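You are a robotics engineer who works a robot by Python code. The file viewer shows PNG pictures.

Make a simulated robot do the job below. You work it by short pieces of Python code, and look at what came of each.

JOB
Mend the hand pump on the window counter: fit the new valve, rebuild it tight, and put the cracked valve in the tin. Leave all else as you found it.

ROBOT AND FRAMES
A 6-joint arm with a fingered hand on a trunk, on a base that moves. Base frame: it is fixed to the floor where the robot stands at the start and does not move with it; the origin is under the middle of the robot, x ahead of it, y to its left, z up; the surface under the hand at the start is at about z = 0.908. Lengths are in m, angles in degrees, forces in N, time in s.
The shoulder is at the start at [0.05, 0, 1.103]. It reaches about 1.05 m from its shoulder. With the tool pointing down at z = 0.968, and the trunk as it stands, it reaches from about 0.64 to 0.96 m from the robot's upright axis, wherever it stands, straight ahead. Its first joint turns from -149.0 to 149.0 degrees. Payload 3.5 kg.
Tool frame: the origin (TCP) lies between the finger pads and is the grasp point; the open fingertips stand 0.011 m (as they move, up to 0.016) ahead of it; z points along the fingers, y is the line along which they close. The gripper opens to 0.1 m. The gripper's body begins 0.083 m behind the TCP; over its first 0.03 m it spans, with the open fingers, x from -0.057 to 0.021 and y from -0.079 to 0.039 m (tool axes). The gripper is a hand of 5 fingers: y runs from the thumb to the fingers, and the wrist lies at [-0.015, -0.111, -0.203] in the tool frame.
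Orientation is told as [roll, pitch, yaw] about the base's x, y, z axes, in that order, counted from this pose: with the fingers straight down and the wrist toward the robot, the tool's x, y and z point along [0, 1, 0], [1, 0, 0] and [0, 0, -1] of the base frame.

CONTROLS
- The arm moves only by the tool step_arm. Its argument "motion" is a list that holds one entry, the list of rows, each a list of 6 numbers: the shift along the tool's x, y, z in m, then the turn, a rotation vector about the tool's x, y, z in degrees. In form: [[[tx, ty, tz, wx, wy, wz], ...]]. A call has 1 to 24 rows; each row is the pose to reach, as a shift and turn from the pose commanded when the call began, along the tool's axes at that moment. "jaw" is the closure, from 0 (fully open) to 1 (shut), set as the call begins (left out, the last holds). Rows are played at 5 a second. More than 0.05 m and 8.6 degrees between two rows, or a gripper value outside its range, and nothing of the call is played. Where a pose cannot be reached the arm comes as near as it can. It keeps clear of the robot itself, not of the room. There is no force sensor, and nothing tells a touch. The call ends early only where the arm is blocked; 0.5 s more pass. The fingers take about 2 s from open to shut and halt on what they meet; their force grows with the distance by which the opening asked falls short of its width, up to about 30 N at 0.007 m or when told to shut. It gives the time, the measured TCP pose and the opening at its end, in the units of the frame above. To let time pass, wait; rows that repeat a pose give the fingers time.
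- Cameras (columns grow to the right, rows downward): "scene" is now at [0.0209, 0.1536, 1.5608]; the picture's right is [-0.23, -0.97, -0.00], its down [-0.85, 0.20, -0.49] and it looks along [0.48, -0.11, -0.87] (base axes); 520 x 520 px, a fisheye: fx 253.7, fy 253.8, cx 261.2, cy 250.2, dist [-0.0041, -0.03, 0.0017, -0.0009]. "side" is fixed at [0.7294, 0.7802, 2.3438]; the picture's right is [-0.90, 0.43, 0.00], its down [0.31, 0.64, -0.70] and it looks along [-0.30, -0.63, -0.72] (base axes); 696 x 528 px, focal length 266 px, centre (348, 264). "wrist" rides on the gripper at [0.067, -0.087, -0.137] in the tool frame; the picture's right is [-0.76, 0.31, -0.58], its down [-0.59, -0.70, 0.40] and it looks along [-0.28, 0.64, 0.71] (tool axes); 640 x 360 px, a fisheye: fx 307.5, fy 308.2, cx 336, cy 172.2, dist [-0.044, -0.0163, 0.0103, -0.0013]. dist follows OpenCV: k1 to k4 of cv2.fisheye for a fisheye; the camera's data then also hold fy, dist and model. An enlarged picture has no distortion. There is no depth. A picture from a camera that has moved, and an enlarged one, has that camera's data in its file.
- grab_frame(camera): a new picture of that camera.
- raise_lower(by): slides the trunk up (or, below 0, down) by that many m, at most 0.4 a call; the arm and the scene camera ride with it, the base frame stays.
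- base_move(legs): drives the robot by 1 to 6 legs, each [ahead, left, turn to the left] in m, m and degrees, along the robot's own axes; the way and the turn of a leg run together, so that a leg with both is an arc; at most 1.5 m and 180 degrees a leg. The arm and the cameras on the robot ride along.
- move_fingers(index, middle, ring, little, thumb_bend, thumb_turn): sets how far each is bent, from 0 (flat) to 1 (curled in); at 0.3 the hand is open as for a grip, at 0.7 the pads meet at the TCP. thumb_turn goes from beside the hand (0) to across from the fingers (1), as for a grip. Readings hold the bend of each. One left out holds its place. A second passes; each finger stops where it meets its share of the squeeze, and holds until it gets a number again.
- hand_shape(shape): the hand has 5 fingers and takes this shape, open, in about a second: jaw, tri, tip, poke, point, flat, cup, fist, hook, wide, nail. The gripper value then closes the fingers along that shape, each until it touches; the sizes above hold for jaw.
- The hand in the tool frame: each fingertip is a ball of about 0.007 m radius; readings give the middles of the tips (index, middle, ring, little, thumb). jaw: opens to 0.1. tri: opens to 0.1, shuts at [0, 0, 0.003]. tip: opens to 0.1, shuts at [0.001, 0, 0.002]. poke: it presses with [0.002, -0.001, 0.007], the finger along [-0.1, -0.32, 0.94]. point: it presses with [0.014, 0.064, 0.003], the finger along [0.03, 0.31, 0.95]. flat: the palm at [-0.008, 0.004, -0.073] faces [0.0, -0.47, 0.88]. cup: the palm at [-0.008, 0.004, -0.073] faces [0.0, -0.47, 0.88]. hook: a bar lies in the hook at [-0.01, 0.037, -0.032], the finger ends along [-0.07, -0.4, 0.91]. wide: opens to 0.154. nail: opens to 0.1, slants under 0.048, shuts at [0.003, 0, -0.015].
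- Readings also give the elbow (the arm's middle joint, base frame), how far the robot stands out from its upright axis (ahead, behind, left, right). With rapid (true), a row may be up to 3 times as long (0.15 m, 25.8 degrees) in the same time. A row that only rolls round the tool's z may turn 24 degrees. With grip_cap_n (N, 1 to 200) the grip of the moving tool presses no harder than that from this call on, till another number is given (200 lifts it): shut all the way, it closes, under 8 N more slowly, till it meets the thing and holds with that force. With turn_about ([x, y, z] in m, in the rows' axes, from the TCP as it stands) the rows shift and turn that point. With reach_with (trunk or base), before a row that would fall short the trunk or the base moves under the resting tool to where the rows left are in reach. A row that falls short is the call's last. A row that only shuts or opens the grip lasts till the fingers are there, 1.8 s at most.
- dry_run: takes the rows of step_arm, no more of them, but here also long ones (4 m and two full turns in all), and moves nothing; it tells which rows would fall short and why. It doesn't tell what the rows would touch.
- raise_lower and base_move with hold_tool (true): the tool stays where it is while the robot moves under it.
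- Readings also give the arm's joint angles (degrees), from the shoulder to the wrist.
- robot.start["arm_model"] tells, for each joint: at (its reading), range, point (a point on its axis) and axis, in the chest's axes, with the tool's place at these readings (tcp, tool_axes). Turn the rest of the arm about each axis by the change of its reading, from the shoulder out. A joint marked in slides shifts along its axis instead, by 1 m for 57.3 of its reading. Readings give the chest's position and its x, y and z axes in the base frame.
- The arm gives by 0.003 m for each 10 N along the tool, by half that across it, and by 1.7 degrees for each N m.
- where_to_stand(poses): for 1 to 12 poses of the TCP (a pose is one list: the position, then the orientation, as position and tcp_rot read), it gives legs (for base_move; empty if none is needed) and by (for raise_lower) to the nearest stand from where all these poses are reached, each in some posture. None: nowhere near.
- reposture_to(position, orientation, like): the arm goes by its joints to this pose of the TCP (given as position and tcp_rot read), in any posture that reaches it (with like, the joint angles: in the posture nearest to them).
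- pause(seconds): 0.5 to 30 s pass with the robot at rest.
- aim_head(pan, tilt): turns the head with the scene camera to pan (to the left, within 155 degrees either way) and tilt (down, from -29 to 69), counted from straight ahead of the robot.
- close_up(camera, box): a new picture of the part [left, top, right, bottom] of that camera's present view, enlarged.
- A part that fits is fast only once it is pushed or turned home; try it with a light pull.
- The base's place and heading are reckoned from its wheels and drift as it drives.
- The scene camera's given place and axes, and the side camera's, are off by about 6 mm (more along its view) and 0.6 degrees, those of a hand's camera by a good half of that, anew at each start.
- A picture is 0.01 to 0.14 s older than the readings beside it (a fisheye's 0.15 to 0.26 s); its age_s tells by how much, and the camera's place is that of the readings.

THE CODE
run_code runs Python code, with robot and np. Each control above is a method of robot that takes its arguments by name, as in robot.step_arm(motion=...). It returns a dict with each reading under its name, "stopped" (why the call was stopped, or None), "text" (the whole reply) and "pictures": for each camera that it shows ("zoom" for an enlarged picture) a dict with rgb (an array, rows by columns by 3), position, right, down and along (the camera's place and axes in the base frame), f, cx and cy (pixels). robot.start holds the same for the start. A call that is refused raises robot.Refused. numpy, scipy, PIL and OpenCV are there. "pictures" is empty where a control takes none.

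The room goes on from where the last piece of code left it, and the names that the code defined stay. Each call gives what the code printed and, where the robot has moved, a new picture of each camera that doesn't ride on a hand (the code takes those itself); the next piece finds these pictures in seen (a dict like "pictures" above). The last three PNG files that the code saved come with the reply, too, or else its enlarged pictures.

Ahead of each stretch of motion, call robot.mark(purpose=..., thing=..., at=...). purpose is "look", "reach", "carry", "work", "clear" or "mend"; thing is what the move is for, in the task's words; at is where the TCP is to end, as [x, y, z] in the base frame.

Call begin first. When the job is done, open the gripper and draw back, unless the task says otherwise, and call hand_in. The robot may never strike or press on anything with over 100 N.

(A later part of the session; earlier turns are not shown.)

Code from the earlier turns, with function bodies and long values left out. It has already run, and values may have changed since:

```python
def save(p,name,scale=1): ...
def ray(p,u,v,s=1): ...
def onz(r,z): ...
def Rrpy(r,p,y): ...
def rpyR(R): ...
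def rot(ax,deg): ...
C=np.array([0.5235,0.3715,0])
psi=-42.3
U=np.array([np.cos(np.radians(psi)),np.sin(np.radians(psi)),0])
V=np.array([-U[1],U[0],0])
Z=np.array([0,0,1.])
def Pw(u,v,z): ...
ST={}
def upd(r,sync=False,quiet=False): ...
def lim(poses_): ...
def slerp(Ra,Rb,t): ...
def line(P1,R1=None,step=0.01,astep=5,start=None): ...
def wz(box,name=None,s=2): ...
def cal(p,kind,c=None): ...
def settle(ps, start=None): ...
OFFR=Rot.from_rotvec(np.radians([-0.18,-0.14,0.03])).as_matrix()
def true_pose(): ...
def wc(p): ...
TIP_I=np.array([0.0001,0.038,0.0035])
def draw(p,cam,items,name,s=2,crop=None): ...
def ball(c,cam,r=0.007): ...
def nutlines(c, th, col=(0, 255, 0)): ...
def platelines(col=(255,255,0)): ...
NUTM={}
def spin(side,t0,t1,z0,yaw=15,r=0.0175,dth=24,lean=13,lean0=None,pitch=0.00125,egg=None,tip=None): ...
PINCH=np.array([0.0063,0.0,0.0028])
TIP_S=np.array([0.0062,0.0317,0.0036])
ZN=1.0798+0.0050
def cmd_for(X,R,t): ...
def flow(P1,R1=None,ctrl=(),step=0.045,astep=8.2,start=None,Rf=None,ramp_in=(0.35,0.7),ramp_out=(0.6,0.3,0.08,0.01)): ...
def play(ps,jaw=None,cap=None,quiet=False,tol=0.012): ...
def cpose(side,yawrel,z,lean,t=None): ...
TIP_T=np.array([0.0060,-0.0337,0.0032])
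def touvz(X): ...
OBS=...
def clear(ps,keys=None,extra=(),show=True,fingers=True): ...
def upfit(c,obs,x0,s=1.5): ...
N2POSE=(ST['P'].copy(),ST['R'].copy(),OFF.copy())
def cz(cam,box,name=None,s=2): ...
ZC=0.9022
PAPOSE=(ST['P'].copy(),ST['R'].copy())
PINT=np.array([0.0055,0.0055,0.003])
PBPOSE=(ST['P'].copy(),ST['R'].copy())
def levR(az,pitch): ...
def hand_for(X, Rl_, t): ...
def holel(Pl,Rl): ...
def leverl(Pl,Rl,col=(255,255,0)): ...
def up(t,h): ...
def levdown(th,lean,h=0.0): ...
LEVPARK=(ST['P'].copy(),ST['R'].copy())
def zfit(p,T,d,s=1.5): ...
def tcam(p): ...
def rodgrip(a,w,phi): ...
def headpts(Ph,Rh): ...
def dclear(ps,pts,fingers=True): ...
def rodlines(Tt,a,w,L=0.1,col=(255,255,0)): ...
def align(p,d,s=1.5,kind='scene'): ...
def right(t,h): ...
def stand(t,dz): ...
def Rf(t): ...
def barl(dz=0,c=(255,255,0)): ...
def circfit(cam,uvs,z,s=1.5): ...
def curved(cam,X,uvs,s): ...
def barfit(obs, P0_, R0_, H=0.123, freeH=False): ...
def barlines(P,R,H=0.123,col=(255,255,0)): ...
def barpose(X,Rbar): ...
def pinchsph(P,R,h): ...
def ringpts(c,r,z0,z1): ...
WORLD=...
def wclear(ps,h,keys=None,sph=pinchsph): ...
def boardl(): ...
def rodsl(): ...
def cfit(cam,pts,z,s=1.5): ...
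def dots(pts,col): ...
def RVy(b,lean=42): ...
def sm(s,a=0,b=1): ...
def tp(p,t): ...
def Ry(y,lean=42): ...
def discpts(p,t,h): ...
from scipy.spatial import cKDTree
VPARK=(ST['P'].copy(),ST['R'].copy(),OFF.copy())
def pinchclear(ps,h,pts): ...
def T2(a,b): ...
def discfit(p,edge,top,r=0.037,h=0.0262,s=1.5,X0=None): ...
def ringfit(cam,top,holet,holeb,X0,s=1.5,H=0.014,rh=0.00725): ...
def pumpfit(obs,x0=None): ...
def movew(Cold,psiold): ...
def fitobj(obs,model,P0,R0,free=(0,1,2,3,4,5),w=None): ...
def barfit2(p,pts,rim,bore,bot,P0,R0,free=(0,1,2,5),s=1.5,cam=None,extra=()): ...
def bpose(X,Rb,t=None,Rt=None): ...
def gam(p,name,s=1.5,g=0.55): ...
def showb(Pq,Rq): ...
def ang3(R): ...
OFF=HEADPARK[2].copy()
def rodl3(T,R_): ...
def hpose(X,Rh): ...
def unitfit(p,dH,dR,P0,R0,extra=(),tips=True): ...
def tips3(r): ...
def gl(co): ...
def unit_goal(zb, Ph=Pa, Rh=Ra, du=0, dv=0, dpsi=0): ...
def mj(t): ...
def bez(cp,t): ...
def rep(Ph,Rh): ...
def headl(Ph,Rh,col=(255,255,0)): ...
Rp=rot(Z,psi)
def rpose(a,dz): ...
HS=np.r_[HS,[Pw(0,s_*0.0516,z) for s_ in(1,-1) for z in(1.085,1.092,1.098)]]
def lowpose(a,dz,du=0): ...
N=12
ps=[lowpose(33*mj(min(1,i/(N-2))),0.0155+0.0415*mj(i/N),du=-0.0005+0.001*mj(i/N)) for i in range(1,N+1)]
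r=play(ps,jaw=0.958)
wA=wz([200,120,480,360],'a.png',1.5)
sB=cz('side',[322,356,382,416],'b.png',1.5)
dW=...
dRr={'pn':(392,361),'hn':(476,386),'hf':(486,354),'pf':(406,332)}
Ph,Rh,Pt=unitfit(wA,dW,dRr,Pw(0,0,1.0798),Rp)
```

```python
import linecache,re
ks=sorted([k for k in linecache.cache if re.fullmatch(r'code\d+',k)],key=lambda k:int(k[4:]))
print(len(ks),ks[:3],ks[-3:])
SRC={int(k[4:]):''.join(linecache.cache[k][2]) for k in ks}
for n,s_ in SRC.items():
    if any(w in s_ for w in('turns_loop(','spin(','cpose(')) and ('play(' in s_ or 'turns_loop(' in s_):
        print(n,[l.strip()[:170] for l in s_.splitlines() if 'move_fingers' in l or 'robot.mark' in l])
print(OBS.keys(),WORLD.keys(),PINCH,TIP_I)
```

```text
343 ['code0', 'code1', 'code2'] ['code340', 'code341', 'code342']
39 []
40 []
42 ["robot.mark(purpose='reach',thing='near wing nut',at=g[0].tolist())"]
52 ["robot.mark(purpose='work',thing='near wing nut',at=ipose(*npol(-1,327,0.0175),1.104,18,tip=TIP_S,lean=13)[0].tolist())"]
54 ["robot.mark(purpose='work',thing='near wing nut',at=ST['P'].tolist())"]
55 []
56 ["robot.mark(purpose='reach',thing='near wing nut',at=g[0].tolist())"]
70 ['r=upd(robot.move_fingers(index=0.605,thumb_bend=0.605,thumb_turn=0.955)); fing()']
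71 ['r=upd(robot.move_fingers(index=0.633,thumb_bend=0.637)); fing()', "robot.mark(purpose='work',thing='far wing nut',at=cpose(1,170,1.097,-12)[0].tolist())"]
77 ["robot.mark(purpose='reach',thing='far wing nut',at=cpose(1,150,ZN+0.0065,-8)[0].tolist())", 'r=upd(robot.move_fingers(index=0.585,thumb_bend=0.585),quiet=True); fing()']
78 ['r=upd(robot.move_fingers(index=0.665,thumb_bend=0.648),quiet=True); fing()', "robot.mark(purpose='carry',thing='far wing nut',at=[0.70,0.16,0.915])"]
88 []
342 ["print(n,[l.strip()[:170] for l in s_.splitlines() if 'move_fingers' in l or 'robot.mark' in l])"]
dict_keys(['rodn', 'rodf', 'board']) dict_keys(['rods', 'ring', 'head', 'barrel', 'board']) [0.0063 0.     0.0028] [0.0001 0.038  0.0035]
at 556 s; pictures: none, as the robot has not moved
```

```python
def boxpts(lo,hi,d=0.004):
    return np.stack(np.meshgrid(*[np.linspace(lo[i],hi[i],max(2,int((hi[i]-lo[i])/d)+2)) for i in range(3)]),-1).reshape(-1,3)
def pumpcloud(lever=False):
    L=[boxpts([-0.0395,-0.0655,1.0798],[0.0395,0.0655,1.0798]),boxpts([-0.0748,-0.0195,1.08],[-0.0399,0.0195,1.138]),boxpts([-0.0088,-0.0036,1.08],[0.0088,0.0036,1.135]),
       boxpts([0.04,-0.012,1.0798],[0.089,0.012,1.0798]),boxpts([0.076,-0.012,1.08],[0.089,0.012,1.115])]
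    if lever: L+=[boxpts([-0.0715,-0.0117,1.1155],[0.181,0.0117,1.137])]
    Q=np.concatenate(L); return C+np.outer(Q[:,0],U)+np.outer(Q[:,1],V)+np.outer(Q[:,2],Z)
PC=pumpcloud(); PCk=cKDTree(PC); PCtop=cKDTree(PC[PC[:,2]>1.0805])
def pcl(ps,h,k=None,skip=(-15,-10)):
    k=k or PCtop; best=(1,0,0)
    for j,(P,R) in enumerate(ps):
        X,r_=pinchsph(P+OFF,R,h); d=k.query(X)[0]-r_
        if d.min()<best[0]: best=(d.min(),j,int(d.argmin())-len(X))
    return round(best[0]*1000),best[1],best[2]
def qinfo(ps):
    b,lo,hi=lim(ps); return ('BAD' if b else 'ok'),round(hi[3],1),round(lo[5]),round(lo[6]),round(hi[6])
for side in(-1,1):
    print('side',side,'spin')
    for Y in (-40,-25,-10,5,18,30,45,60,120,135,150,165):
        row=[]
        for L in(-15,0,13):
            ps=spin(side,0,-360,1.0983,yaw=Y,lean=L,tip=TIP_S,dth=45,pitch=0); row.append((pcl(ps,0.032)[0],)+qinfo(ps)[:3])
        print(' ',Y,row)
```

```text
side -1 spin
  -40 [(-10, 'BAD', np.float64(20.7), -129), (-10, 'BAD', np.float64(18.4), -120), (-9, 'ok', np.float64(16.4), -113)]
  -25 [(-10, 'BAD', np.float64(19.2), -123), (-10, 'ok', np.float64(16.5), -113), (-9, 'ok', np.float64(14.1), -105)]
  -10 [(-9, 'BAD', np.float64(17.4), -116), (-8, 'ok', np.float64(14.4), -105), (-3, 'ok', np.float64(11.8), -95)]
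  5 [(3, 'ok', np.float64(15.3), -108), (11, 'ok', np.float64(12.2), -96), (14, 'ok', np.float64(9.6), -86)]
  18 [(7, 'ok', np.float64(13.4), -100), (17, 'ok', np.float64(10.5), -89), (24, 'ok', np.float64(7.9), -78)]
  30 [(6, 'ok', np.float64(11.7), -92), (15, 'ok', np.float64(9.0), -82), (23, 'ok', np.float64(6.6), -71)]
  45 [(6, 'ok', np.float64(9.7), -83), (13, 'ok', np.float64(7.5), -73), (19, 'ok', np.float64(5.7), -64)]
  60 [(6, 'ok', np.float64(8.0), -74), (11, 'ok', np.float64(6.6), -67), (16, 'ok', np.float64(5.4), -60)]
  120 [(10, 'ok', np.float64(7.1), -64), (11, 'ok', np.float64(9.3), -75), (7, 'ok', np.float64(11.2), -83)]
  135 [(13, 'ok', np.float64(8.5), -71), (13, 'ok', np.float64(11.2), -83), (6, 'ok', np.float64(13.5), -92)]
  150 [(16, 'ok', np.float64(10.3), -79), (6, 'ok', np.float64(13.3), -91), (2, 'ok', np.float64(15.8), -100)]
  165 [(11, 'ok', np.float64(12.4), -88), (-1, 'ok', np.float64(15.5), -100), (-7, 'ok', np.float64(18.0), -109)]
side 1 spin
  -40 [(6, 'BAD', np.float64(26.6), -129), (-6, 'BAD', np.float64(24.3), -120), (-9, 'BAD', np.float64(22.3), -112)]
  -25 [(3, 'BAD', np.float64(25.1), -122), (-7, 'BAD', np.float64(22.3), -112), (-10, 'BAD', np.float64(20.0), -103)]
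  -10 [(4, 'BAD', np.float64(23.2), -115), (-6, 'BAD', np.float64(20.2), -104), (-9, 'ok', np.float64(17.6), -94)]
  5 [(-2, 'BAD', np.float64(21.2), -107), (-5, 'ok', np.float64(18.1), -95), (-9, 'ok', np.float64(15.4), -85)]
  18 [(-10, 'BAD', np.float64(19.3), -99), (-9, 'ok', np.float64(16.3), -87), (-9, 'ok', np.float64(13.7), -76)]
  30 [(-10, 'ok', np.float64(17.6), -91), (-10, 'ok', np.float64(14.8), -80), (-9, 'ok', np.float64(12.5), -70)]
  45 [(-10, 'ok', np.float64(15.5), -82), (-10, 'ok', np.float64(13.4), -72), (-9, 'ok', np.float64(11.5), -63)]
  60 [(-9, 'ok', np.float64(13.8), -73), (-10, 'ok', np.float64(12.4), -66), (-9, 'ok', np.float64(11.2), -59)]
  120 [(-1, 'ok', np.float64(12.8), -62), (-1, 'ok', np.float64(14.9), -72), (-1, 'ok', np.float64(16.7), -80)]
  135 [(1, 'ok', np.float64(14.1), -68), (-2, 'ok', np.float64(16.8), -80), (-4, 'BAD', np.float64(19.0), -89)]
  150 [(-4, 'ok', np.float64(15.9), -77), (-4, 'ok', np.float64(18.9), -89), (-5, 'BAD', np.float64(21.4), -98)]
  165 [(-4, 'ok', np.float64(17.9), -86), (-1, 'BAD', np.float64(21.0), -97), (1, 'BAD', np.float64(23.6), -107)]
at 556 s; pictures: none, as the robot has not moved
```

```python
def qi(ps):
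    b,lo,hi=lim(ps); return '%s q4 %.0f j6 %d j7 %d..%d'%('BAD' if b else 'ok',hi[3],lo[5],lo[6],hi[6])
print('far, thumb spin')
for Y in (60,75,90,105,120):
    print(' ',Y,[(L,pcl(ps,0.032),qi(ps)) for L in(-15,0,13) for ps in [spin(1,0,-360,1.0983,yaw=Y,lean=L,tip=TIP_T,dth=45,pitch=0,r=0.0185)]])
print('near, index spin')
for Y in (60,75,90,105):
    print(' ',Y,[(L,pcl(ps,0.032),qi(ps)) for L in(-15,0,13) for ps in [spin(-1,0,-360,1.0983,yaw=Y,lean=L,tip=TIP_S,dth=45,pitch=0)]])
for side in(-1,1):
    print('side',side,'place (h 13 / 32), couple')
    for Y in (30,40,55,70,90,110):
        print(' ',Y,[(L,pcl([cpose(side,Y,1.0925,L)],0.013)[0],pcl([cpose(side,Y,1.0925,L)],0.032)[0],pcl([cpose(side,Y,1.097,L)],0.016),qi([cpose(side,Y,1.0925,L)])) for L in(-15,0,13)])
```

```text
far, thumb spin
  60 [(-15, (12, 2, -8), 'ok q4 17 j6 -70 j7 24..27'), (0, (11, 1, -9), 'ok q4 16 j6 -64 j7 25..28'), (13, (7, 1, -8), 'ok q4 15 j6 -58 j7 23..27')]
  75 [(-15, (10, 2, -8), 'ok q4 16 j6 -63 j7 8..11'), (0, (11, 1, -9), 'ok q4 16 j6 -61 j7 6..9'), (13, (10, 1, -9), 'ok q4 16 j6 -59 j7 4..7')]
  90 [(-15, (10, 2, -8), 'ok q4 16 j6 -59 j7 -9..-6'), (0, (11, 1, -9), 'ok q4 16 j6 -61 j7 -12..-9'), (13, (11, 1, -9), 'ok q4 17 j6 -63 j7 -13..-10')]
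  105 [(-15, (10, 1, -9), 'ok q4 16 j6 -58 j7 -29..-25'), (0, (11, 1, -9), 'ok q4 17 j6 -64 j7 -30..-27'), (13, (13, 1, -9), 'ok q4 18 j6 -70 j7 -29..-26')]
  120 [(-15, (9, 1, -9), 'ok q4 16 j6 -60 j7 -48..-45'), (0, (12, 1, -9), 'ok q4 18 j6 -70 j7 -46..-43'), (13, (15, 1, -9), 'BAD q4 19 j6 -77 j7 -43..-40')]
near, index spin
  60 [(-15, (6, 5, -13), 'ok q4 8 j6 -73 j7 25..28'), (0, (11, 5, -13), 'ok q4 7 j6 -66 j7 25..29'), (13, (16, 5, -13), 'ok q4 5 j6 -60 j7 24..28')]
  75 [(-15, (8, 5, -13), 'ok q4 7 j6 -66 j7 8..11'), (0, (10, 5, -13), 'ok q4 6 j6 -63 j7 5..9'), (13, (13, 5, -13), 'ok q4 6 j6 -61 j7 2..6')]
  90 [(-15, (9, 4, -13), 'ok q4 6 j6 -61 j7 -12..-8'), (0, (10, 5, -13), 'ok q4 7 j6 -63 j7 -15..-11'), (13, (10, 5, -13), 'ok q4 7 j6 -66 j7 -17..-13')]
  105 [(-15, (9, 4, -13), 'ok q4 6 j6 -60 j7 -33..-29'), (0, (10, 5, -13), 'ok q4 8 j6 -68 j7 -34..-31'), (13, (8, 5, -13), 'ok q4 9 j6 -74 j7 -33..-30')]
side -1 place (h 13 / 32), couple
  30 [(-15, 16, 15, (17, 0, -13), 'ok q4 12 j6 -89 j7 53..53'), (0, 27, 28, (27, 0, -13), 'ok q4 9 j6 -78 j7 59..59'), (13, 35, 31, (34, 0, -15), 'ok q4 7 j6 -68 j7 64..64')]
  40 [(-15, 13, 10, (13, 0, -13), 'ok q4 10 j6 -83 j7 45..45'), (0, 23, 21, (22, 0, -13), 'ok q4 8 j6 -73 j7 49..49'), (13, 31, 25, (31, 0, -13), 'ok q4 6 j6 -63 j7 52..52')]
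  55 [(-15, 12, 0, (10, 0, -13), 'ok q4 9 j6 -74 j7 31..31'), (0, 18, 10, (16, 0, -13), 'ok q4 7 j6 -66 j7 32..32'), (13, 25, 17, (23, 0, -13), 'ok q4 6 j6 -59 j7 31..31')]
  70 [(-15, 11, -5, (9, 0, -13), 'ok q4 8 j6 -66 j7 15..15'), (0, 15, 0, (12, 0, -13), 'ok q4 7 j6 -62 j7 13..13'), (13, 19, 7, (16, 0, -13), 'ok q4 6 j6 -59 j7 10..10')]
  90 [(-15, 13, -4, (10, 0, -13), 'ok q4 7 j6 -59 j7 -9..-9'), (0, 13, -4, (10, 0, -13), 'ok q4 7 j6 -62 j7 -12..-12'), (13, 13, -4, (10, 0, -13), 'ok q4 8 j6 -64 j7 -14..-14')]
  110 [(-15, 13, 6, (13, 0, -13), 'ok q4 7 j6 -59 j7 -37..-37'), (0, 12, -1, (12, 0, -13), 'ok q4 9 j6 -67 j7 -37..-37'), (13, 11, -5, (9, 0, -13), 'ok q4 10 j6 -74 j7 -36..-36')]
side 1 place (h 13 / 32), couple
  30 [(-15, 14, 5, (14, 0, -8), 'ok q4 17 j6 -88 j7 54..54'), (0, 3, -1, (7, 0, -6), 'ok q4 15 j6 -77 j7 60..60'), (13, -5, -5, (-4, 0, -5), 'ok q4 12 j6 -67 j7 65..65')]
  40 [(-15, 9, -1, (10, 0, -8), 'ok q4 16 j6 -82 j7 45..45'), (0, 4, -1, (7, 0, -6), 'ok q4 14 j6 -72 j7 50..50'), (13, -1, -1, (-1, 0, -6), 'ok q4 12 j6 -62 j7 53..53')]
  55 [(-15, 6, -3, (6, 0, -8), 'ok q4 15 j6 -73 j7 32..32'), (0, 8, 6, (9, 0, -6), 'ok q4 13 j6 -65 j7 33..33'), (13, 2, -3, (4, 0, -8), 'ok q4 12 j6 -58 j7 33..33')]
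  70 [(-15, 8, 3, (9, 0, -8), 'ok q4 14 j6 -65 j7 16..16'), (0, 7, -1, (8, 0, -8), 'ok q4 13 j6 -61 j7 15..15'), (13, 2, -4, (4, 0, -8), 'ok q4 12 j6 -58 j7 12..12')]
  90 [(-15, 6, -4, (7, 0, -8), 'ok q4 13 j6 -58 j7 -8..-8'), (0, 6, -4, (8, 0, -8), 'ok q4 13 j6 -60 j7 -11..-11'), (13, 6, -4, (7, 0, -8), 'ok q4 14 j6 -63 j7 -13..-13')]
  110 [(-15, 4, -3, (6, 0, -8), 'ok q4 13 j6 -58 j7 -35..-35'), (0, 9, 1, (11, 0, -8), 'ok q4 14 j6 -66 j7 -35..-35'), (13, 16, 5, (15, 0, -9), 'ok q4 16 j6 -72 j7 -34..-34')]
at 556 s; pictures: none, as the robot has not moved
```

```python
print(NUTM)
NA=np.array([0.710,0.1495,ZC]); NB=np.array([0.638,0.135,ZC])
def npose(X,yaw,h,lean=0,t=None):
    R=Rrpy(0,0,yaw)@rot([0,1,0],lean); return cmd_for(np.array(X)+Z*h,R,PINCH if t is None else t)
for y in (100,115,130,141,-39,-10): print(y,qi([npose(NB,y,0.008)]))
A,RA=ST['P'].copy(),ST['R'].copy()
OFF=np.array([0.0003,0.0035,-0.0005])
gN=npose(NA,61,0.045)
up=[(A,RA),(A+Z*0.002,RA),(A+Z*0.010+U*0.001,RA)]
ps=up+flow(gN[0],gN[1],ctrl=[A+Z*0.09+U*0.01,np.r_[(A[:2]+gN[0][:2])/2+[0.03,0],1.22],gN[0]+Z*0.12],start=up[-1],ramp_in=(0.4,0.7))
print(len(ps),qi(ps),[pcl([p_],0.02)[0] for p_ in ps[:12]]); clear(ps,keys=[])
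robot.mark(purpose='clear',thing='piston',at=[float(x) for x in up[-1][0]])
r=play(up,jaw=0.74,quiet=True); print(tips3(r))
robot.mark(purpose='reach',thing='wing nut',at=[float(x) for x in npose(NA,61,0.008)[0]])
r=play(ps[3:])
r=upd(robot.move_fingers(index=0.585,middle=0.92,ring=0.95,little=0.96,thumb_bend=0.60,thumb_turn=0.955)); print(r['fingertips'])
wN=wz([290,200,400,310],'a.png',1.5); wN['T']=true_pose()
draw(wN,wc(wN),nutlines(NA,-29),'a.png',1.5)
sB=cz('side',[322,356,382,416],'b.png',1.5)
```

```text
{'ail': array([0.0119, 0.0023, 0.0235]), 'aol': array([0.0207, 0.0023, 0.0235]), 'aor': array([ 0.0207, -0.0023,  0.0235]), 'air': array([ 0.0119, -0.0023,  0.0235]), 'a': array([0.0163, 0.    , 0.0235]), 'bil': array([-0.0119, -0.0023,  0.0235]), 'bol': array([-0.0207, -0.0023,  0.0235]), 'bor': array([-0.0207,  0.0023,  0.0235]), 'bir': array([-0.0119,  0.0023,  0.0235]), 'b': array([-0.0163,  0.    ,  0.0235]), 'hub': array([0.   , 0.   , 0.013]), 'all': array([0.0207, 0.0023, 0.009 ]), 'alr': array([ 0.0207, -0.0023,  0.009 ]), 'bll': array([-0.0207, -0.0023,  0.009 ]), 'blr': array([-0.0207,  0.0023,  0.009 ])}
100 ok q4 10 j6 -72 j7 -79..-79
115 ok q4 12 j6 -81 j7 -91..-91
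130 ok q4 14 j6 -90 j7 -102..-102
141 ok q4 15 j6 -96 j7 -111..-111
-39 ok q4 10 j6 -81 j7 92..92
-10 ok q4 7 j6 -62 j7 66..66
17 ok q4 12 j6 -75 j7 -39..-12 [7, 7, 7, 9, 28, 57, 50, 53, 73, 100, 123, 141]
{'rodn': (32, 0, 13), 'rodf': (36, 0, 9), 'counter': (30, 16, 14)}
([[9.1, 20.3, 3.8], [-8.3, 20.7, 3.8], [-1.2, -21.7, 2.4]], [0.59, 0.59, 0.94, 0.96, 0.6, 1.0], 0.025, -0.0411)
t 560.5 stop None pos [0.7148 0.1435 0.9489] rpy [0.3, -0.2, 61.5] gap 0.025 err mm [-0.4  0.5 -1.6] deg [0.32 0.17 0.5 ] q [  4.8  85.    0.   10.5  23.1 -54.6 -39.8] chest z 1.2101
t 561.7 stop None pos [0.7148 0.1435 0.9491] rpy [0.3, -0.2, 61.5] gap 0.0284 err mm [-0.4  0.5 -1.4] deg [0.32 0.17 0.5 ] q [  4.8  85.    0.   10.5  23.1 -54.6 -39.8] chest z 1.2101
[[0.0062, 0.0226, 0.0042], [-0.0101, -0.0139, -0.0161], [-0.0224, -0.0218, -0.0401], [-0.03, -0.0204, -0.0481], [0.0048, -0.0228, 0.0035]]
at 562 s; pictures: scene, side, a.png, b.png
```

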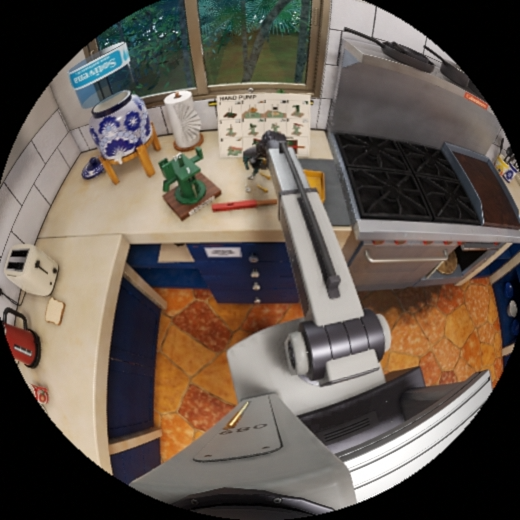

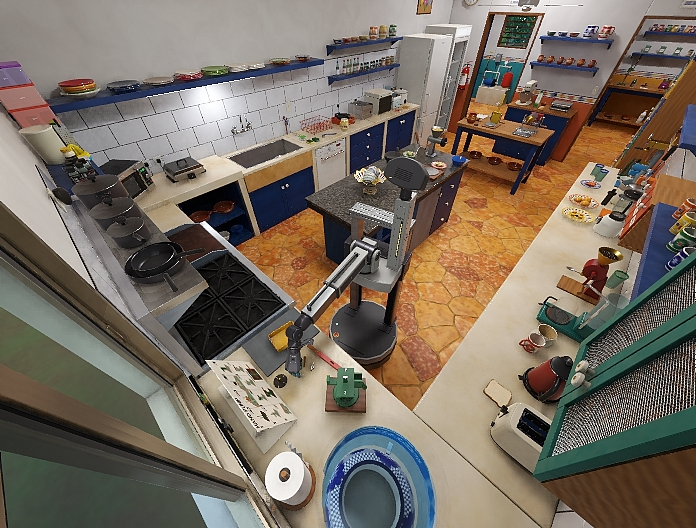

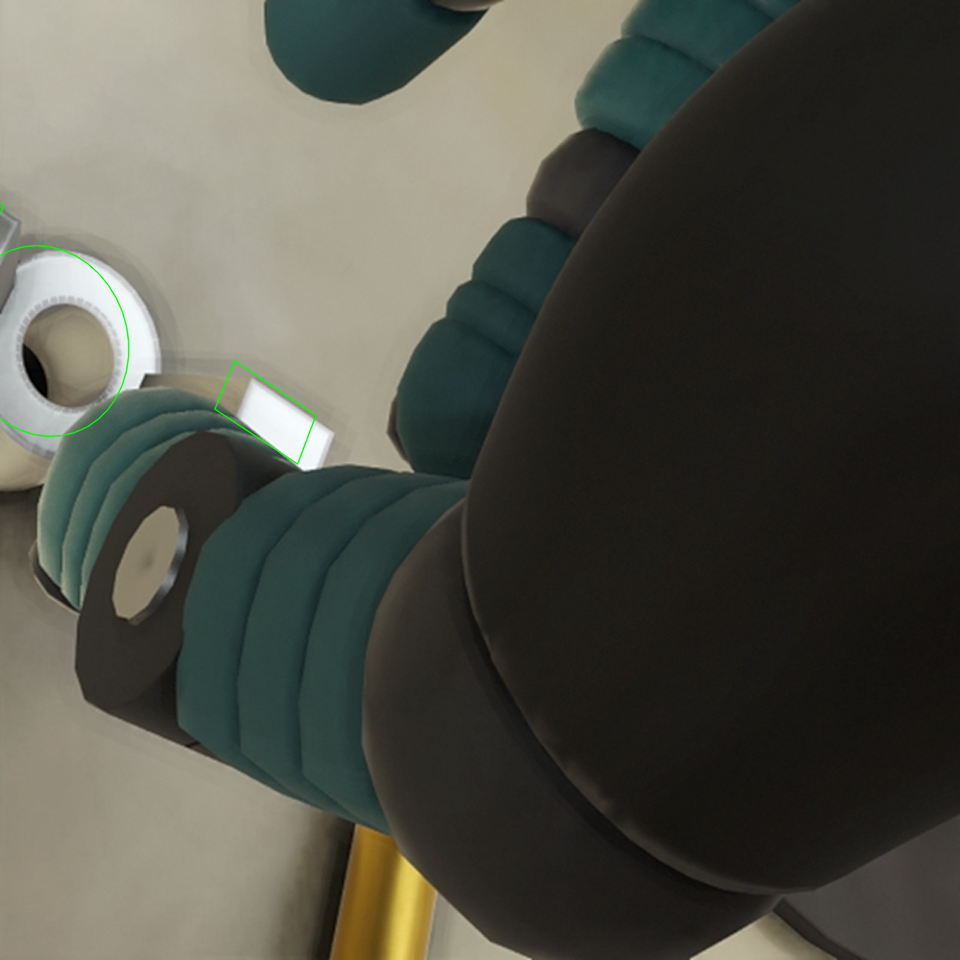

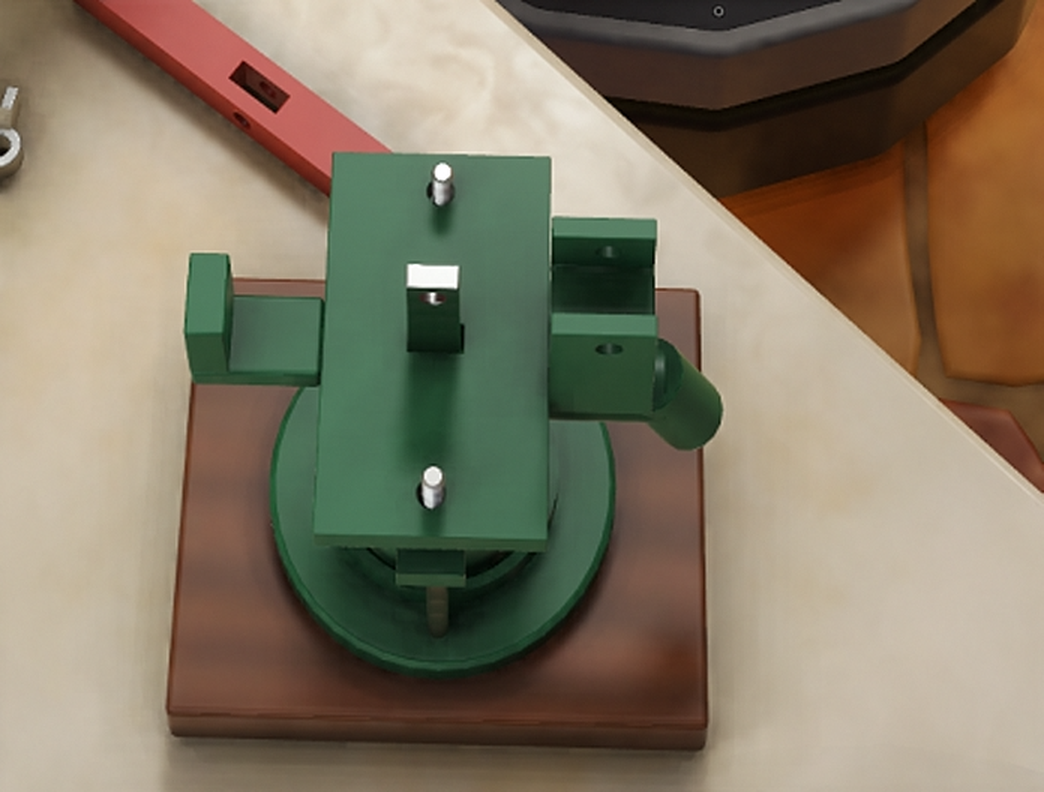

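```python
wN=wz([250,195,350,295],'a.png',1.5); wN['T']=true_pose(); gam(wN,'a.png')
r=robot.grab_frame(camera='wrist'); print(r.keys()); save(r['pictures']['wrist'],'b.png',2)
```

```text
dict_keys(['stopped', 'text', 'taken', 'pictures'])
at 562 s; pictures: a.png, b.png
```

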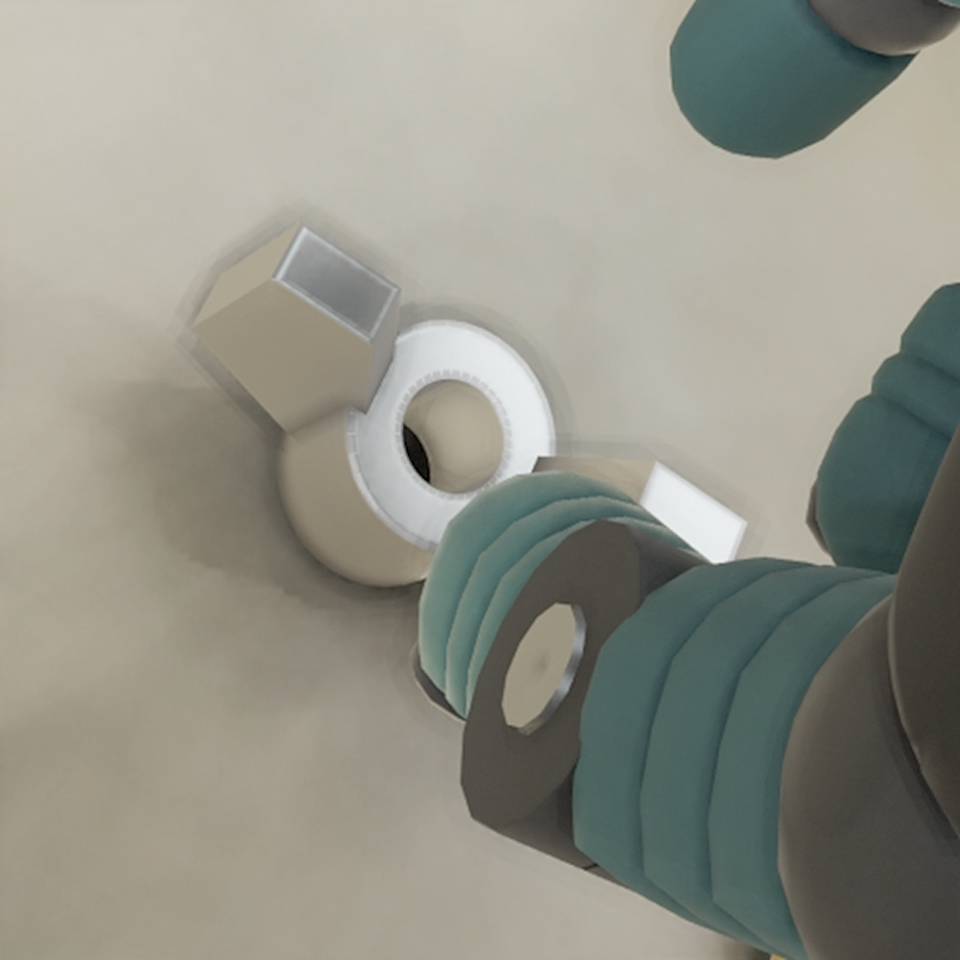

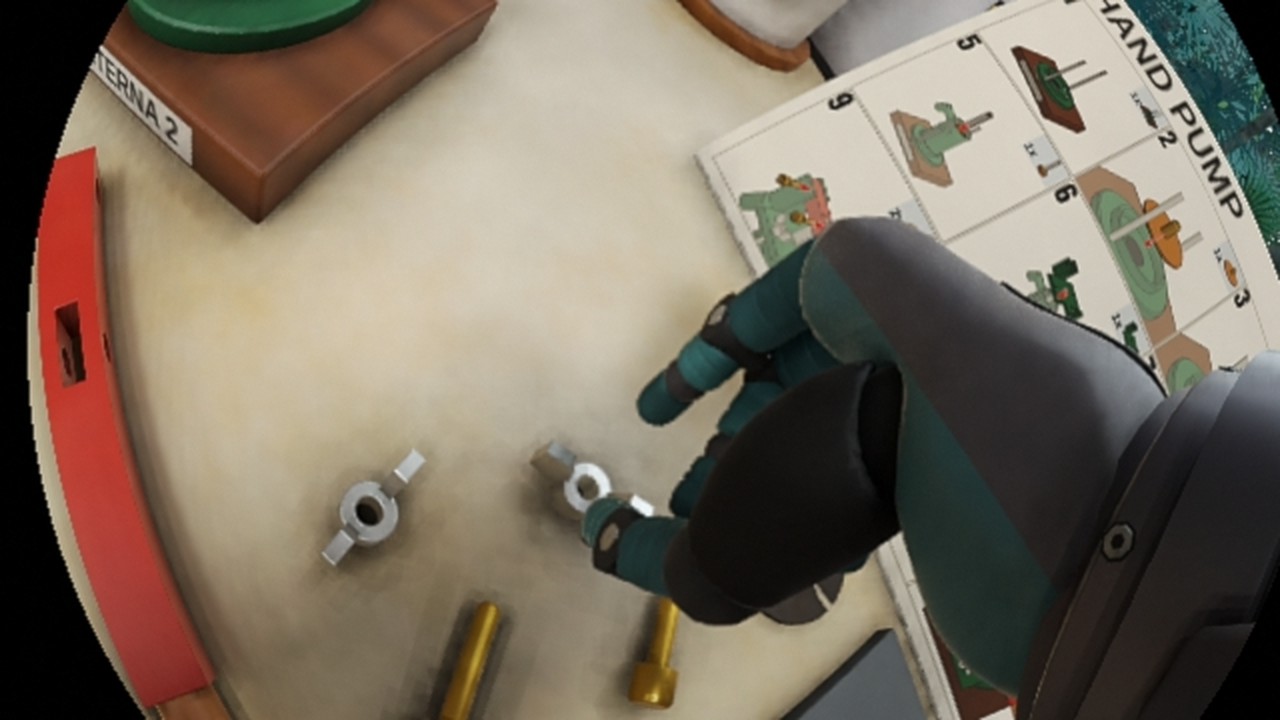

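```python
x=upfit(wc(wN),{'aol':(274,277),'aor':(304,225),'ail':(372,338),'air':(399,288),'all':(192,330),'bil':(657,461),'bir':(640,502),'bol':(746,523),'hub':(453,436)},np.r_[NA,151])
print(onz(ray(wc(wN),453,436,1.5),ZC+0.013))
NAs=x[:3].copy()
g=npose(np.r_[NAs[:2],NAs[2]],x[3]-90,0.023)
r=play(settle(line(*g,step=0.009))); print(r['fingertips'],r['bend'])
wN=wz([250,195,350,295]); wN['T']=true_pose(); P,R=true_pose()
draw(wN,wc(wN),nutlines(NAs,x[3])+[(ball(P+R@t,wc(wN)),(255,0,255)) for t in wN['tips'][[0,1,4]]],'a.png',1.5)
```

```text
[  0.7115   0.1482   0.9025 151.4304] rms 3.5
[0.7118 0.1481 0.9152]
t 563.0 stop None pos [0.7166 0.1433 0.9282] rpy [0.3, -0.2, 61.5] gap 0.0285 err mm [-0.1  1.6 -0.6] deg [0.32 0.17 0.07] q [  4.9  83.2   0.   10.6  23.7 -53.  -40.8] chest z 1.2101
[[0.0062, 0.0226, 0.0042], [-0.0101, -0.0187, -0.0301], [-0.0224, -0.0218, -0.0401], [-0.03, -0.0204, -0.0481], [0.0048, -0.0228, 0.0035]] [0.58, 0.92, 0.94, 0.97, 0.6, 0.98]
at 563 s; pictures: scene, side, a.png
```

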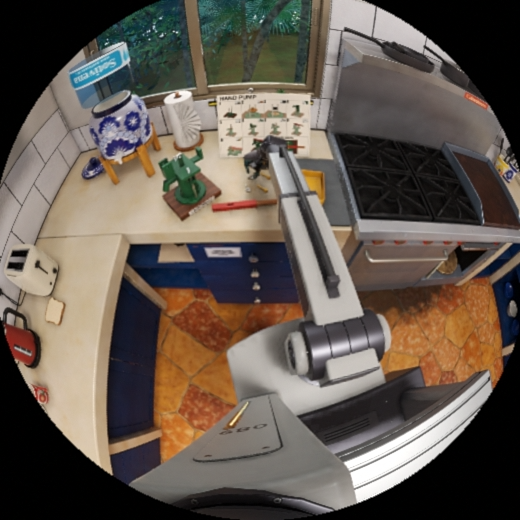

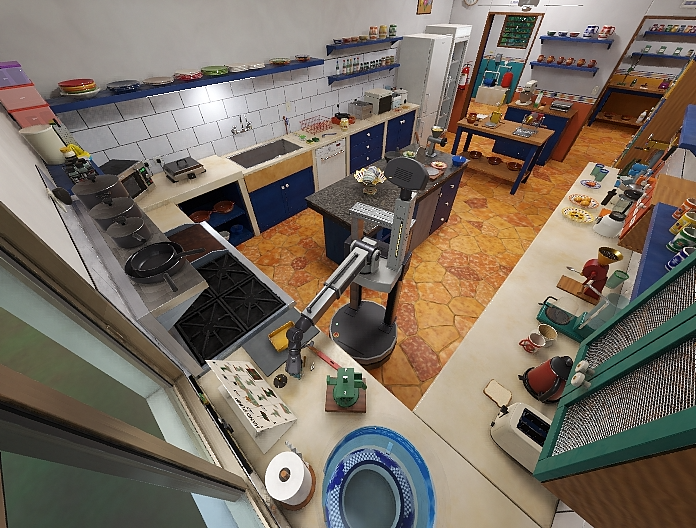

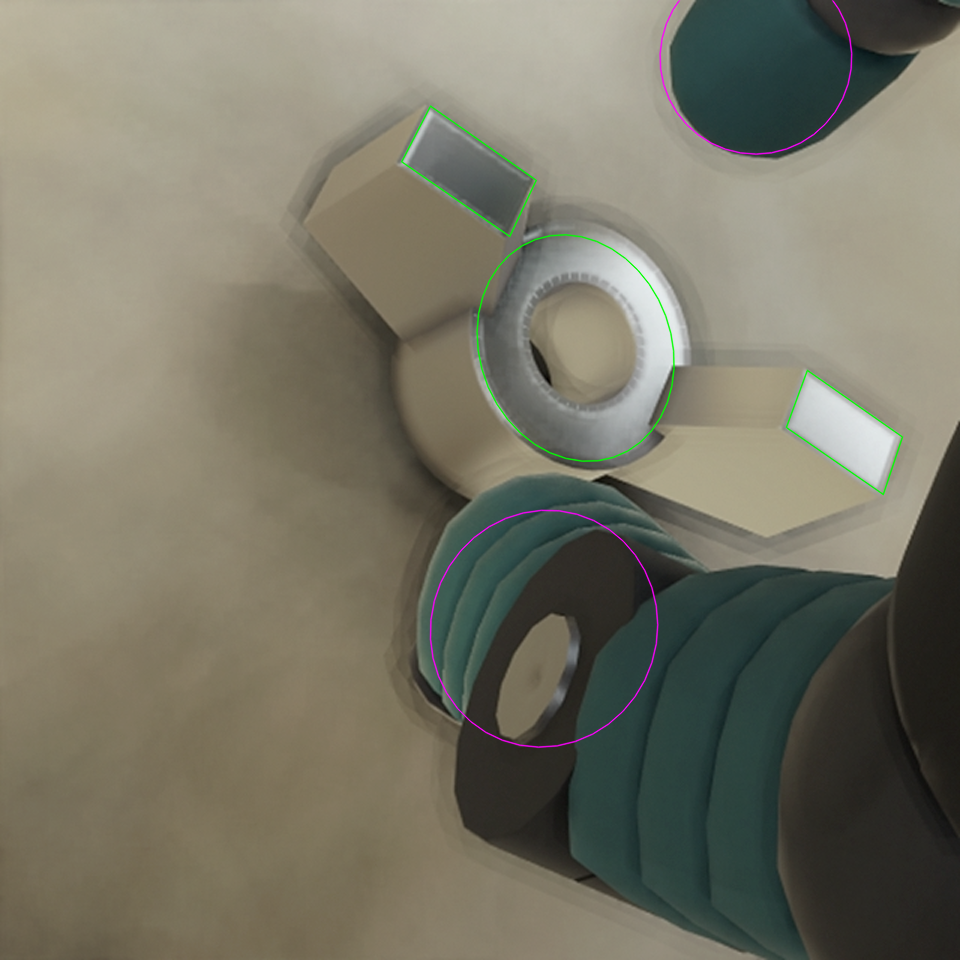

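```python
PN=np.array([0.0056,0.0,0.0037])
g=npose(NAs,x[3]-90,0.0082,t=PN)
r=play(settle(line(*g,step=0.007)))
r=upd(robot.move_fingers(index=0.655,thumb_bend=0.672)); print(r['fingertips'],r['bend'])
wN0=wz([270,180,370,280]); wN0['T']=true_pose()
robot.mark(purpose='carry',thing='wing nut',at=[float(v) for v in cpose(1,90,ZN+0.008,0,t=PN)[0]])
A,RA=ST['P'].copy(),ST['R'].copy()
r=play([(A+Z*h,RA) for h in (0.002,0.007,0.014,0.019,0.0205,0.021)]); print(r['fingertips'],r['bend'])
wN=wz([270,180,370,280]); wN['T']=true_pose()
gam(wN0,'a.png'); gam(wN,'b.png')
```

```text
t 564.0 stop None pos [0.7155 0.1433 0.9145] rpy [0.3, -0.2, 61.5] gap 0.0285 err mm [-0.6  1.3 -0.4] deg [0.32 0.17 0.07] q [  4.9  82.    0.   10.7  24.  -51.9 -41.3] chest z 1.2101
t 565.3 stop None pos [0.7155 0.1433 0.9147] rpy [0.3, -0.2, 61.5] gap 0.0123 err mm [-0.6  1.3 -0.2] deg [0.32 0.17 0.07] q [  4.9  82.    0.   10.7  24.  -51.9 -41.3] chest z 1.2101
[[0.0066, 0.0128, 0.0034], [-0.0101, -0.0187, -0.0301], [-0.0224, -0.0218, -0.0401], [-0.03, -0.0204, -0.0481], [0.0045, -0.0153, 0.0036]] [0.66, 0.92, 0.94, 0.97, 0.66, 0.99]
t 566.6 stop None pos [0.7152 0.1428 0.9344] rpy [0.3, -0.2, 61.5] gap 0.0124 err mm [-0.9  0.8 -1.5] deg [0.32 0.17 0.07] q [  4.9  83.8   0.   10.6  23.5 -53.5 -40.5] chest z 1.2101
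[[0.0065, 0.0118, 0.0039], [-0.0101, -0.0187, -0.0301], [-0.0224, -0.0218, -0.0401], [-0.03, -0.0204, -0.0481], [0.005, -0.0148, 0.0032]] [0.66, 0.92, 0.94, 0.97, 0.65, 0.99]
at 567 s; pictures: scene, side, a.png, b.png
```

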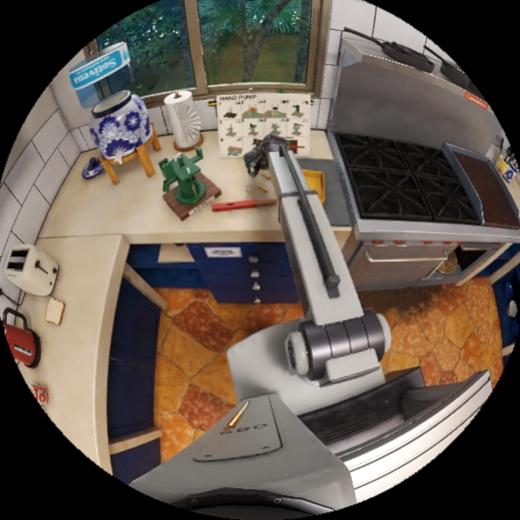

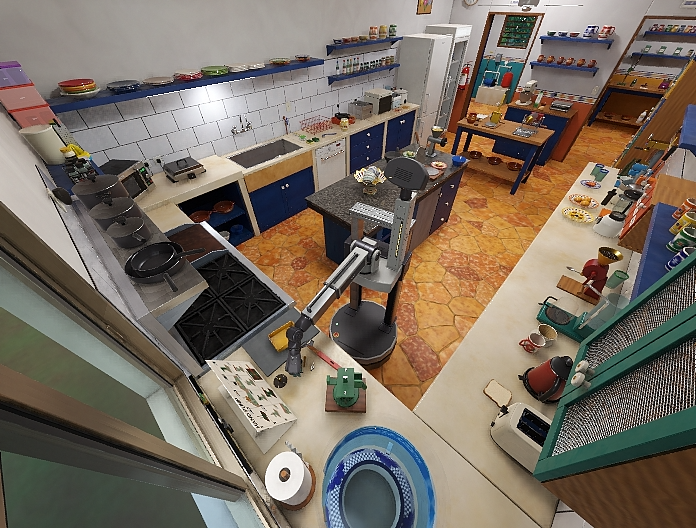

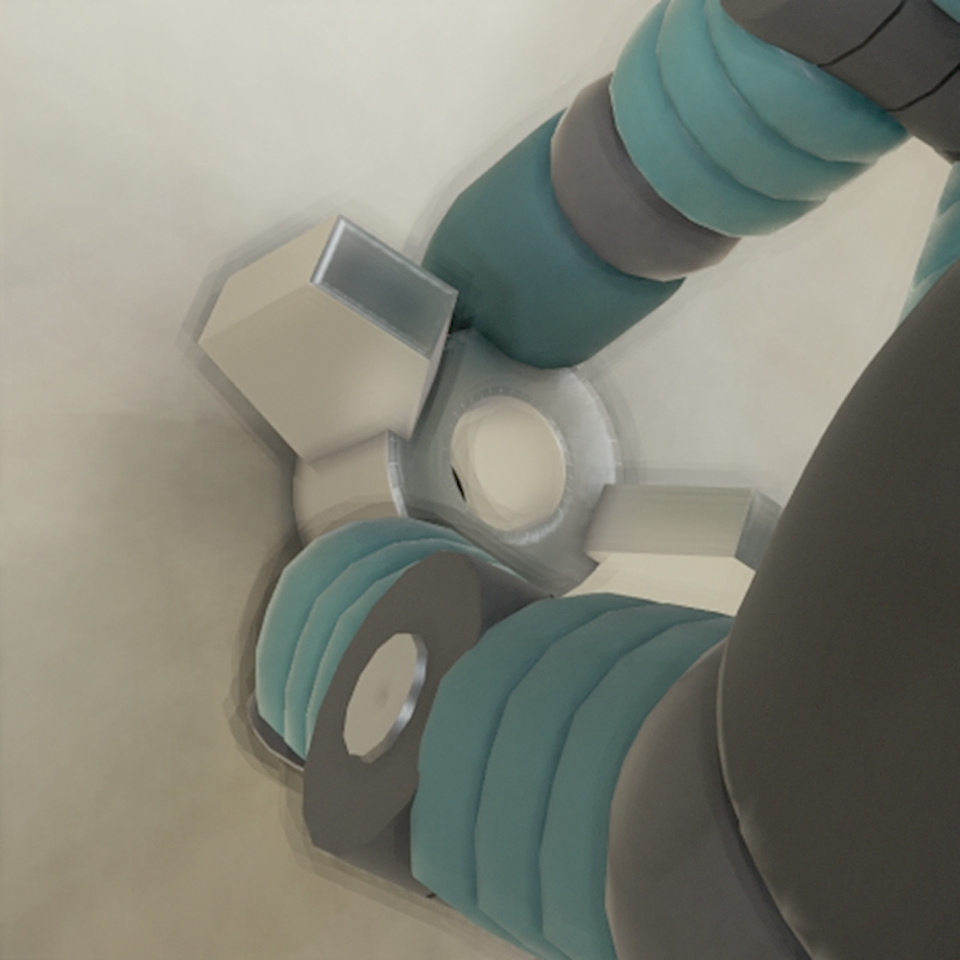

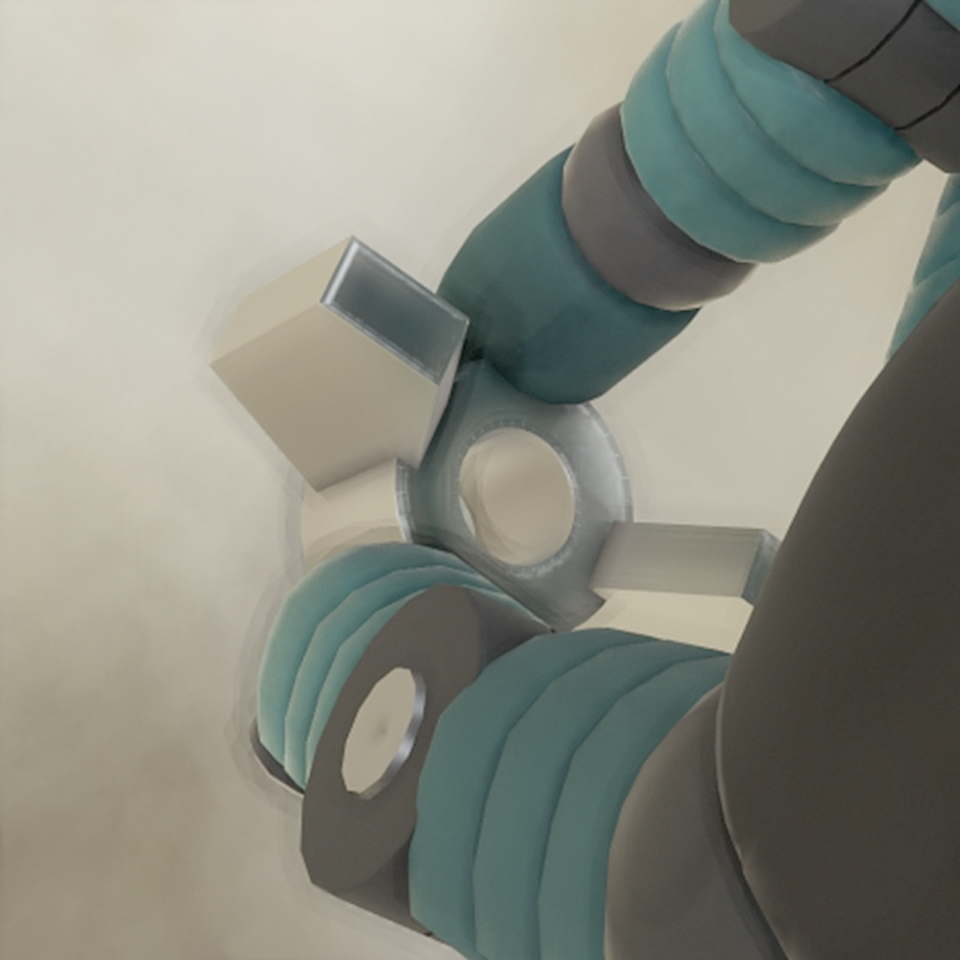

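```python
def nutfit(p,d,s=1.5):
    P,R=p['T']; Rg=R@np.diag([1,-1,-1.])
    Pn,Rn=fitobj([(wc(p),d,s)],NUTM,P+R@PN+Rg[:,2]*-0.0082,Rg)
    print('nut bottom in tool mm',np.round(R.T@(Pn-P)*1000,1),'axis in tool',np.round(np.degrees(R.T@Rn[:,2])[:2],1),'wing vs x',round(np.degrees(np.arctan2(*(R.T@Rn[:,0])[[1,0]])),1))
    return Pn,Rn
Pn,Rn=nutfit(wN0,{'aol':(310,283),'aor':(340,214),'ail':(430,359),'air':(458,291),'all':(198,342),'hub':(509,463),'bil':(753,489),'bir':(735,557)})
Pn,Rn=nutfit(wN,{'aol':(321,302),'aor':(352,235),'ail':(439,385),'air':(468,321),'all':(210,361),'hub':(518,497),'bil':(761,529),'bir':(742,595)})
P,R=true_pose(); tN=R.T@(Pn-P); RN=R.T@Rn
def nutgoal(side,zb,thw=180,tN_=None,RN_=None,d=np.zeros(3)):
    tN_=tN if tN_ is None else tN_; RN_=RN if RN_ is None else RN_
    Rt=rot(Z,psi+thw)@RN_.T
    return Pw(0,side*0.0516,zb)+d-Rt@tN_-OFF,OFFR.T@Rt
g=nutgoal(1,1.0984+0.010); print(g[0],rpyR(g[1]),qi([g]),pcl([nutgoal(1,ZN)],0.013))
A=ST['P'].copy()
ps=flow(g[0],g[1],ctrl=[A+Z*0.13,np.r_[g[0][:2]+0.11*U[:2]+0.01*V[:2],1.21],g[0]+Z*0.05],step=0.04)
print(len(ps),qi(ps),[pcl([p_],0.013,k=PCk)[0] for p_ in ps],[round(PCk.query(p_[0]+OFF+p_[1]@tN)[0]*1000) for p_ in ps])
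```

```text
rms 1.6 max 2.9
nut bottom in tool mm [ 4.7  0.4 13.1] axis in tool [-0.3 -3.3] wing vs x -2.5
rms 1.64 max 3.8
nut bottom in tool mm [ 3.1 -1.2 13. ] axis in tool [ 0.4 -3.4] wing vs x 0.2
[0.5595 0.3829 1.1218] [ 0.5864  3.3047 63.2474] ok q4 14 j6 -66 j7 -10..-10 (12, 0, -8)
15 ok q4 14 j6 -68 j7 -39..-10 [150, 147, 133, 116, 96, 76, 53, 31, 29, 44, 32, 24, 18, 17, 17] [229, 209, 178, 147, 116, 88, 62, 35, 29, 47, 48, 43, 32, 29, 29]
at 567 s; pictures: none, as the robot has not moved
```

```python
RN0=RN.copy(); RN=slerp(np.diag([1,-1,-1.]),RN0,0.55); tN=np.array([0.0032,-0.0014,0.0128])
g=nutgoal(1,1.0984+0.010)
ps=flow(g[0],g[1],ctrl=[A+Z*0.14,np.r_[g[0][:2]+0.11*U[:2]+0.01*V[:2],1.215],g[0]+Z*0.05],step=0.04)
r=play(ps); print(r['fingertips'],r['bend'])
wN=wz([250,180,370,300]); wN['T']=true_pose(); c=wc(wN); P,R=true_pose()
draw(wN,c,nutlines(P+R@tN,psi)+rodsl()+platelines(),'a.png',1.5)
gam(wN,'b.png')
sZ=cz('side',[333,376,359,402]); draw(sZ,cal(sZ,'side'),nutlines(P+R@tN,psi)+rodsl(),'c.png',1.5)
```

```text
t 570.3 stop None pos [0.5591 0.3836 1.1205] rpy [0.6, 1.5, 63.3] gap 0.0123 err mm [-0.4  0.8 -1.1] deg [0.33 0.04 0.13] q [-18.8  99.3   0.   13.8   6.9 -64.5 -10.7] chest z 1.2101
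[[0.0065, 0.0118, 0.0039], [-0.0101, -0.0187, -0.0301], [-0.0224, -0.0218, -0.0401], [-0.03, -0.0204, -0.0481], [0.005, -0.0148, 0.0032]] [0.66, 0.92, 0.94, 0.97, 0.65, 0.99]
at 570 s; pictures: scene, side, a.png, b.png, c.png
```

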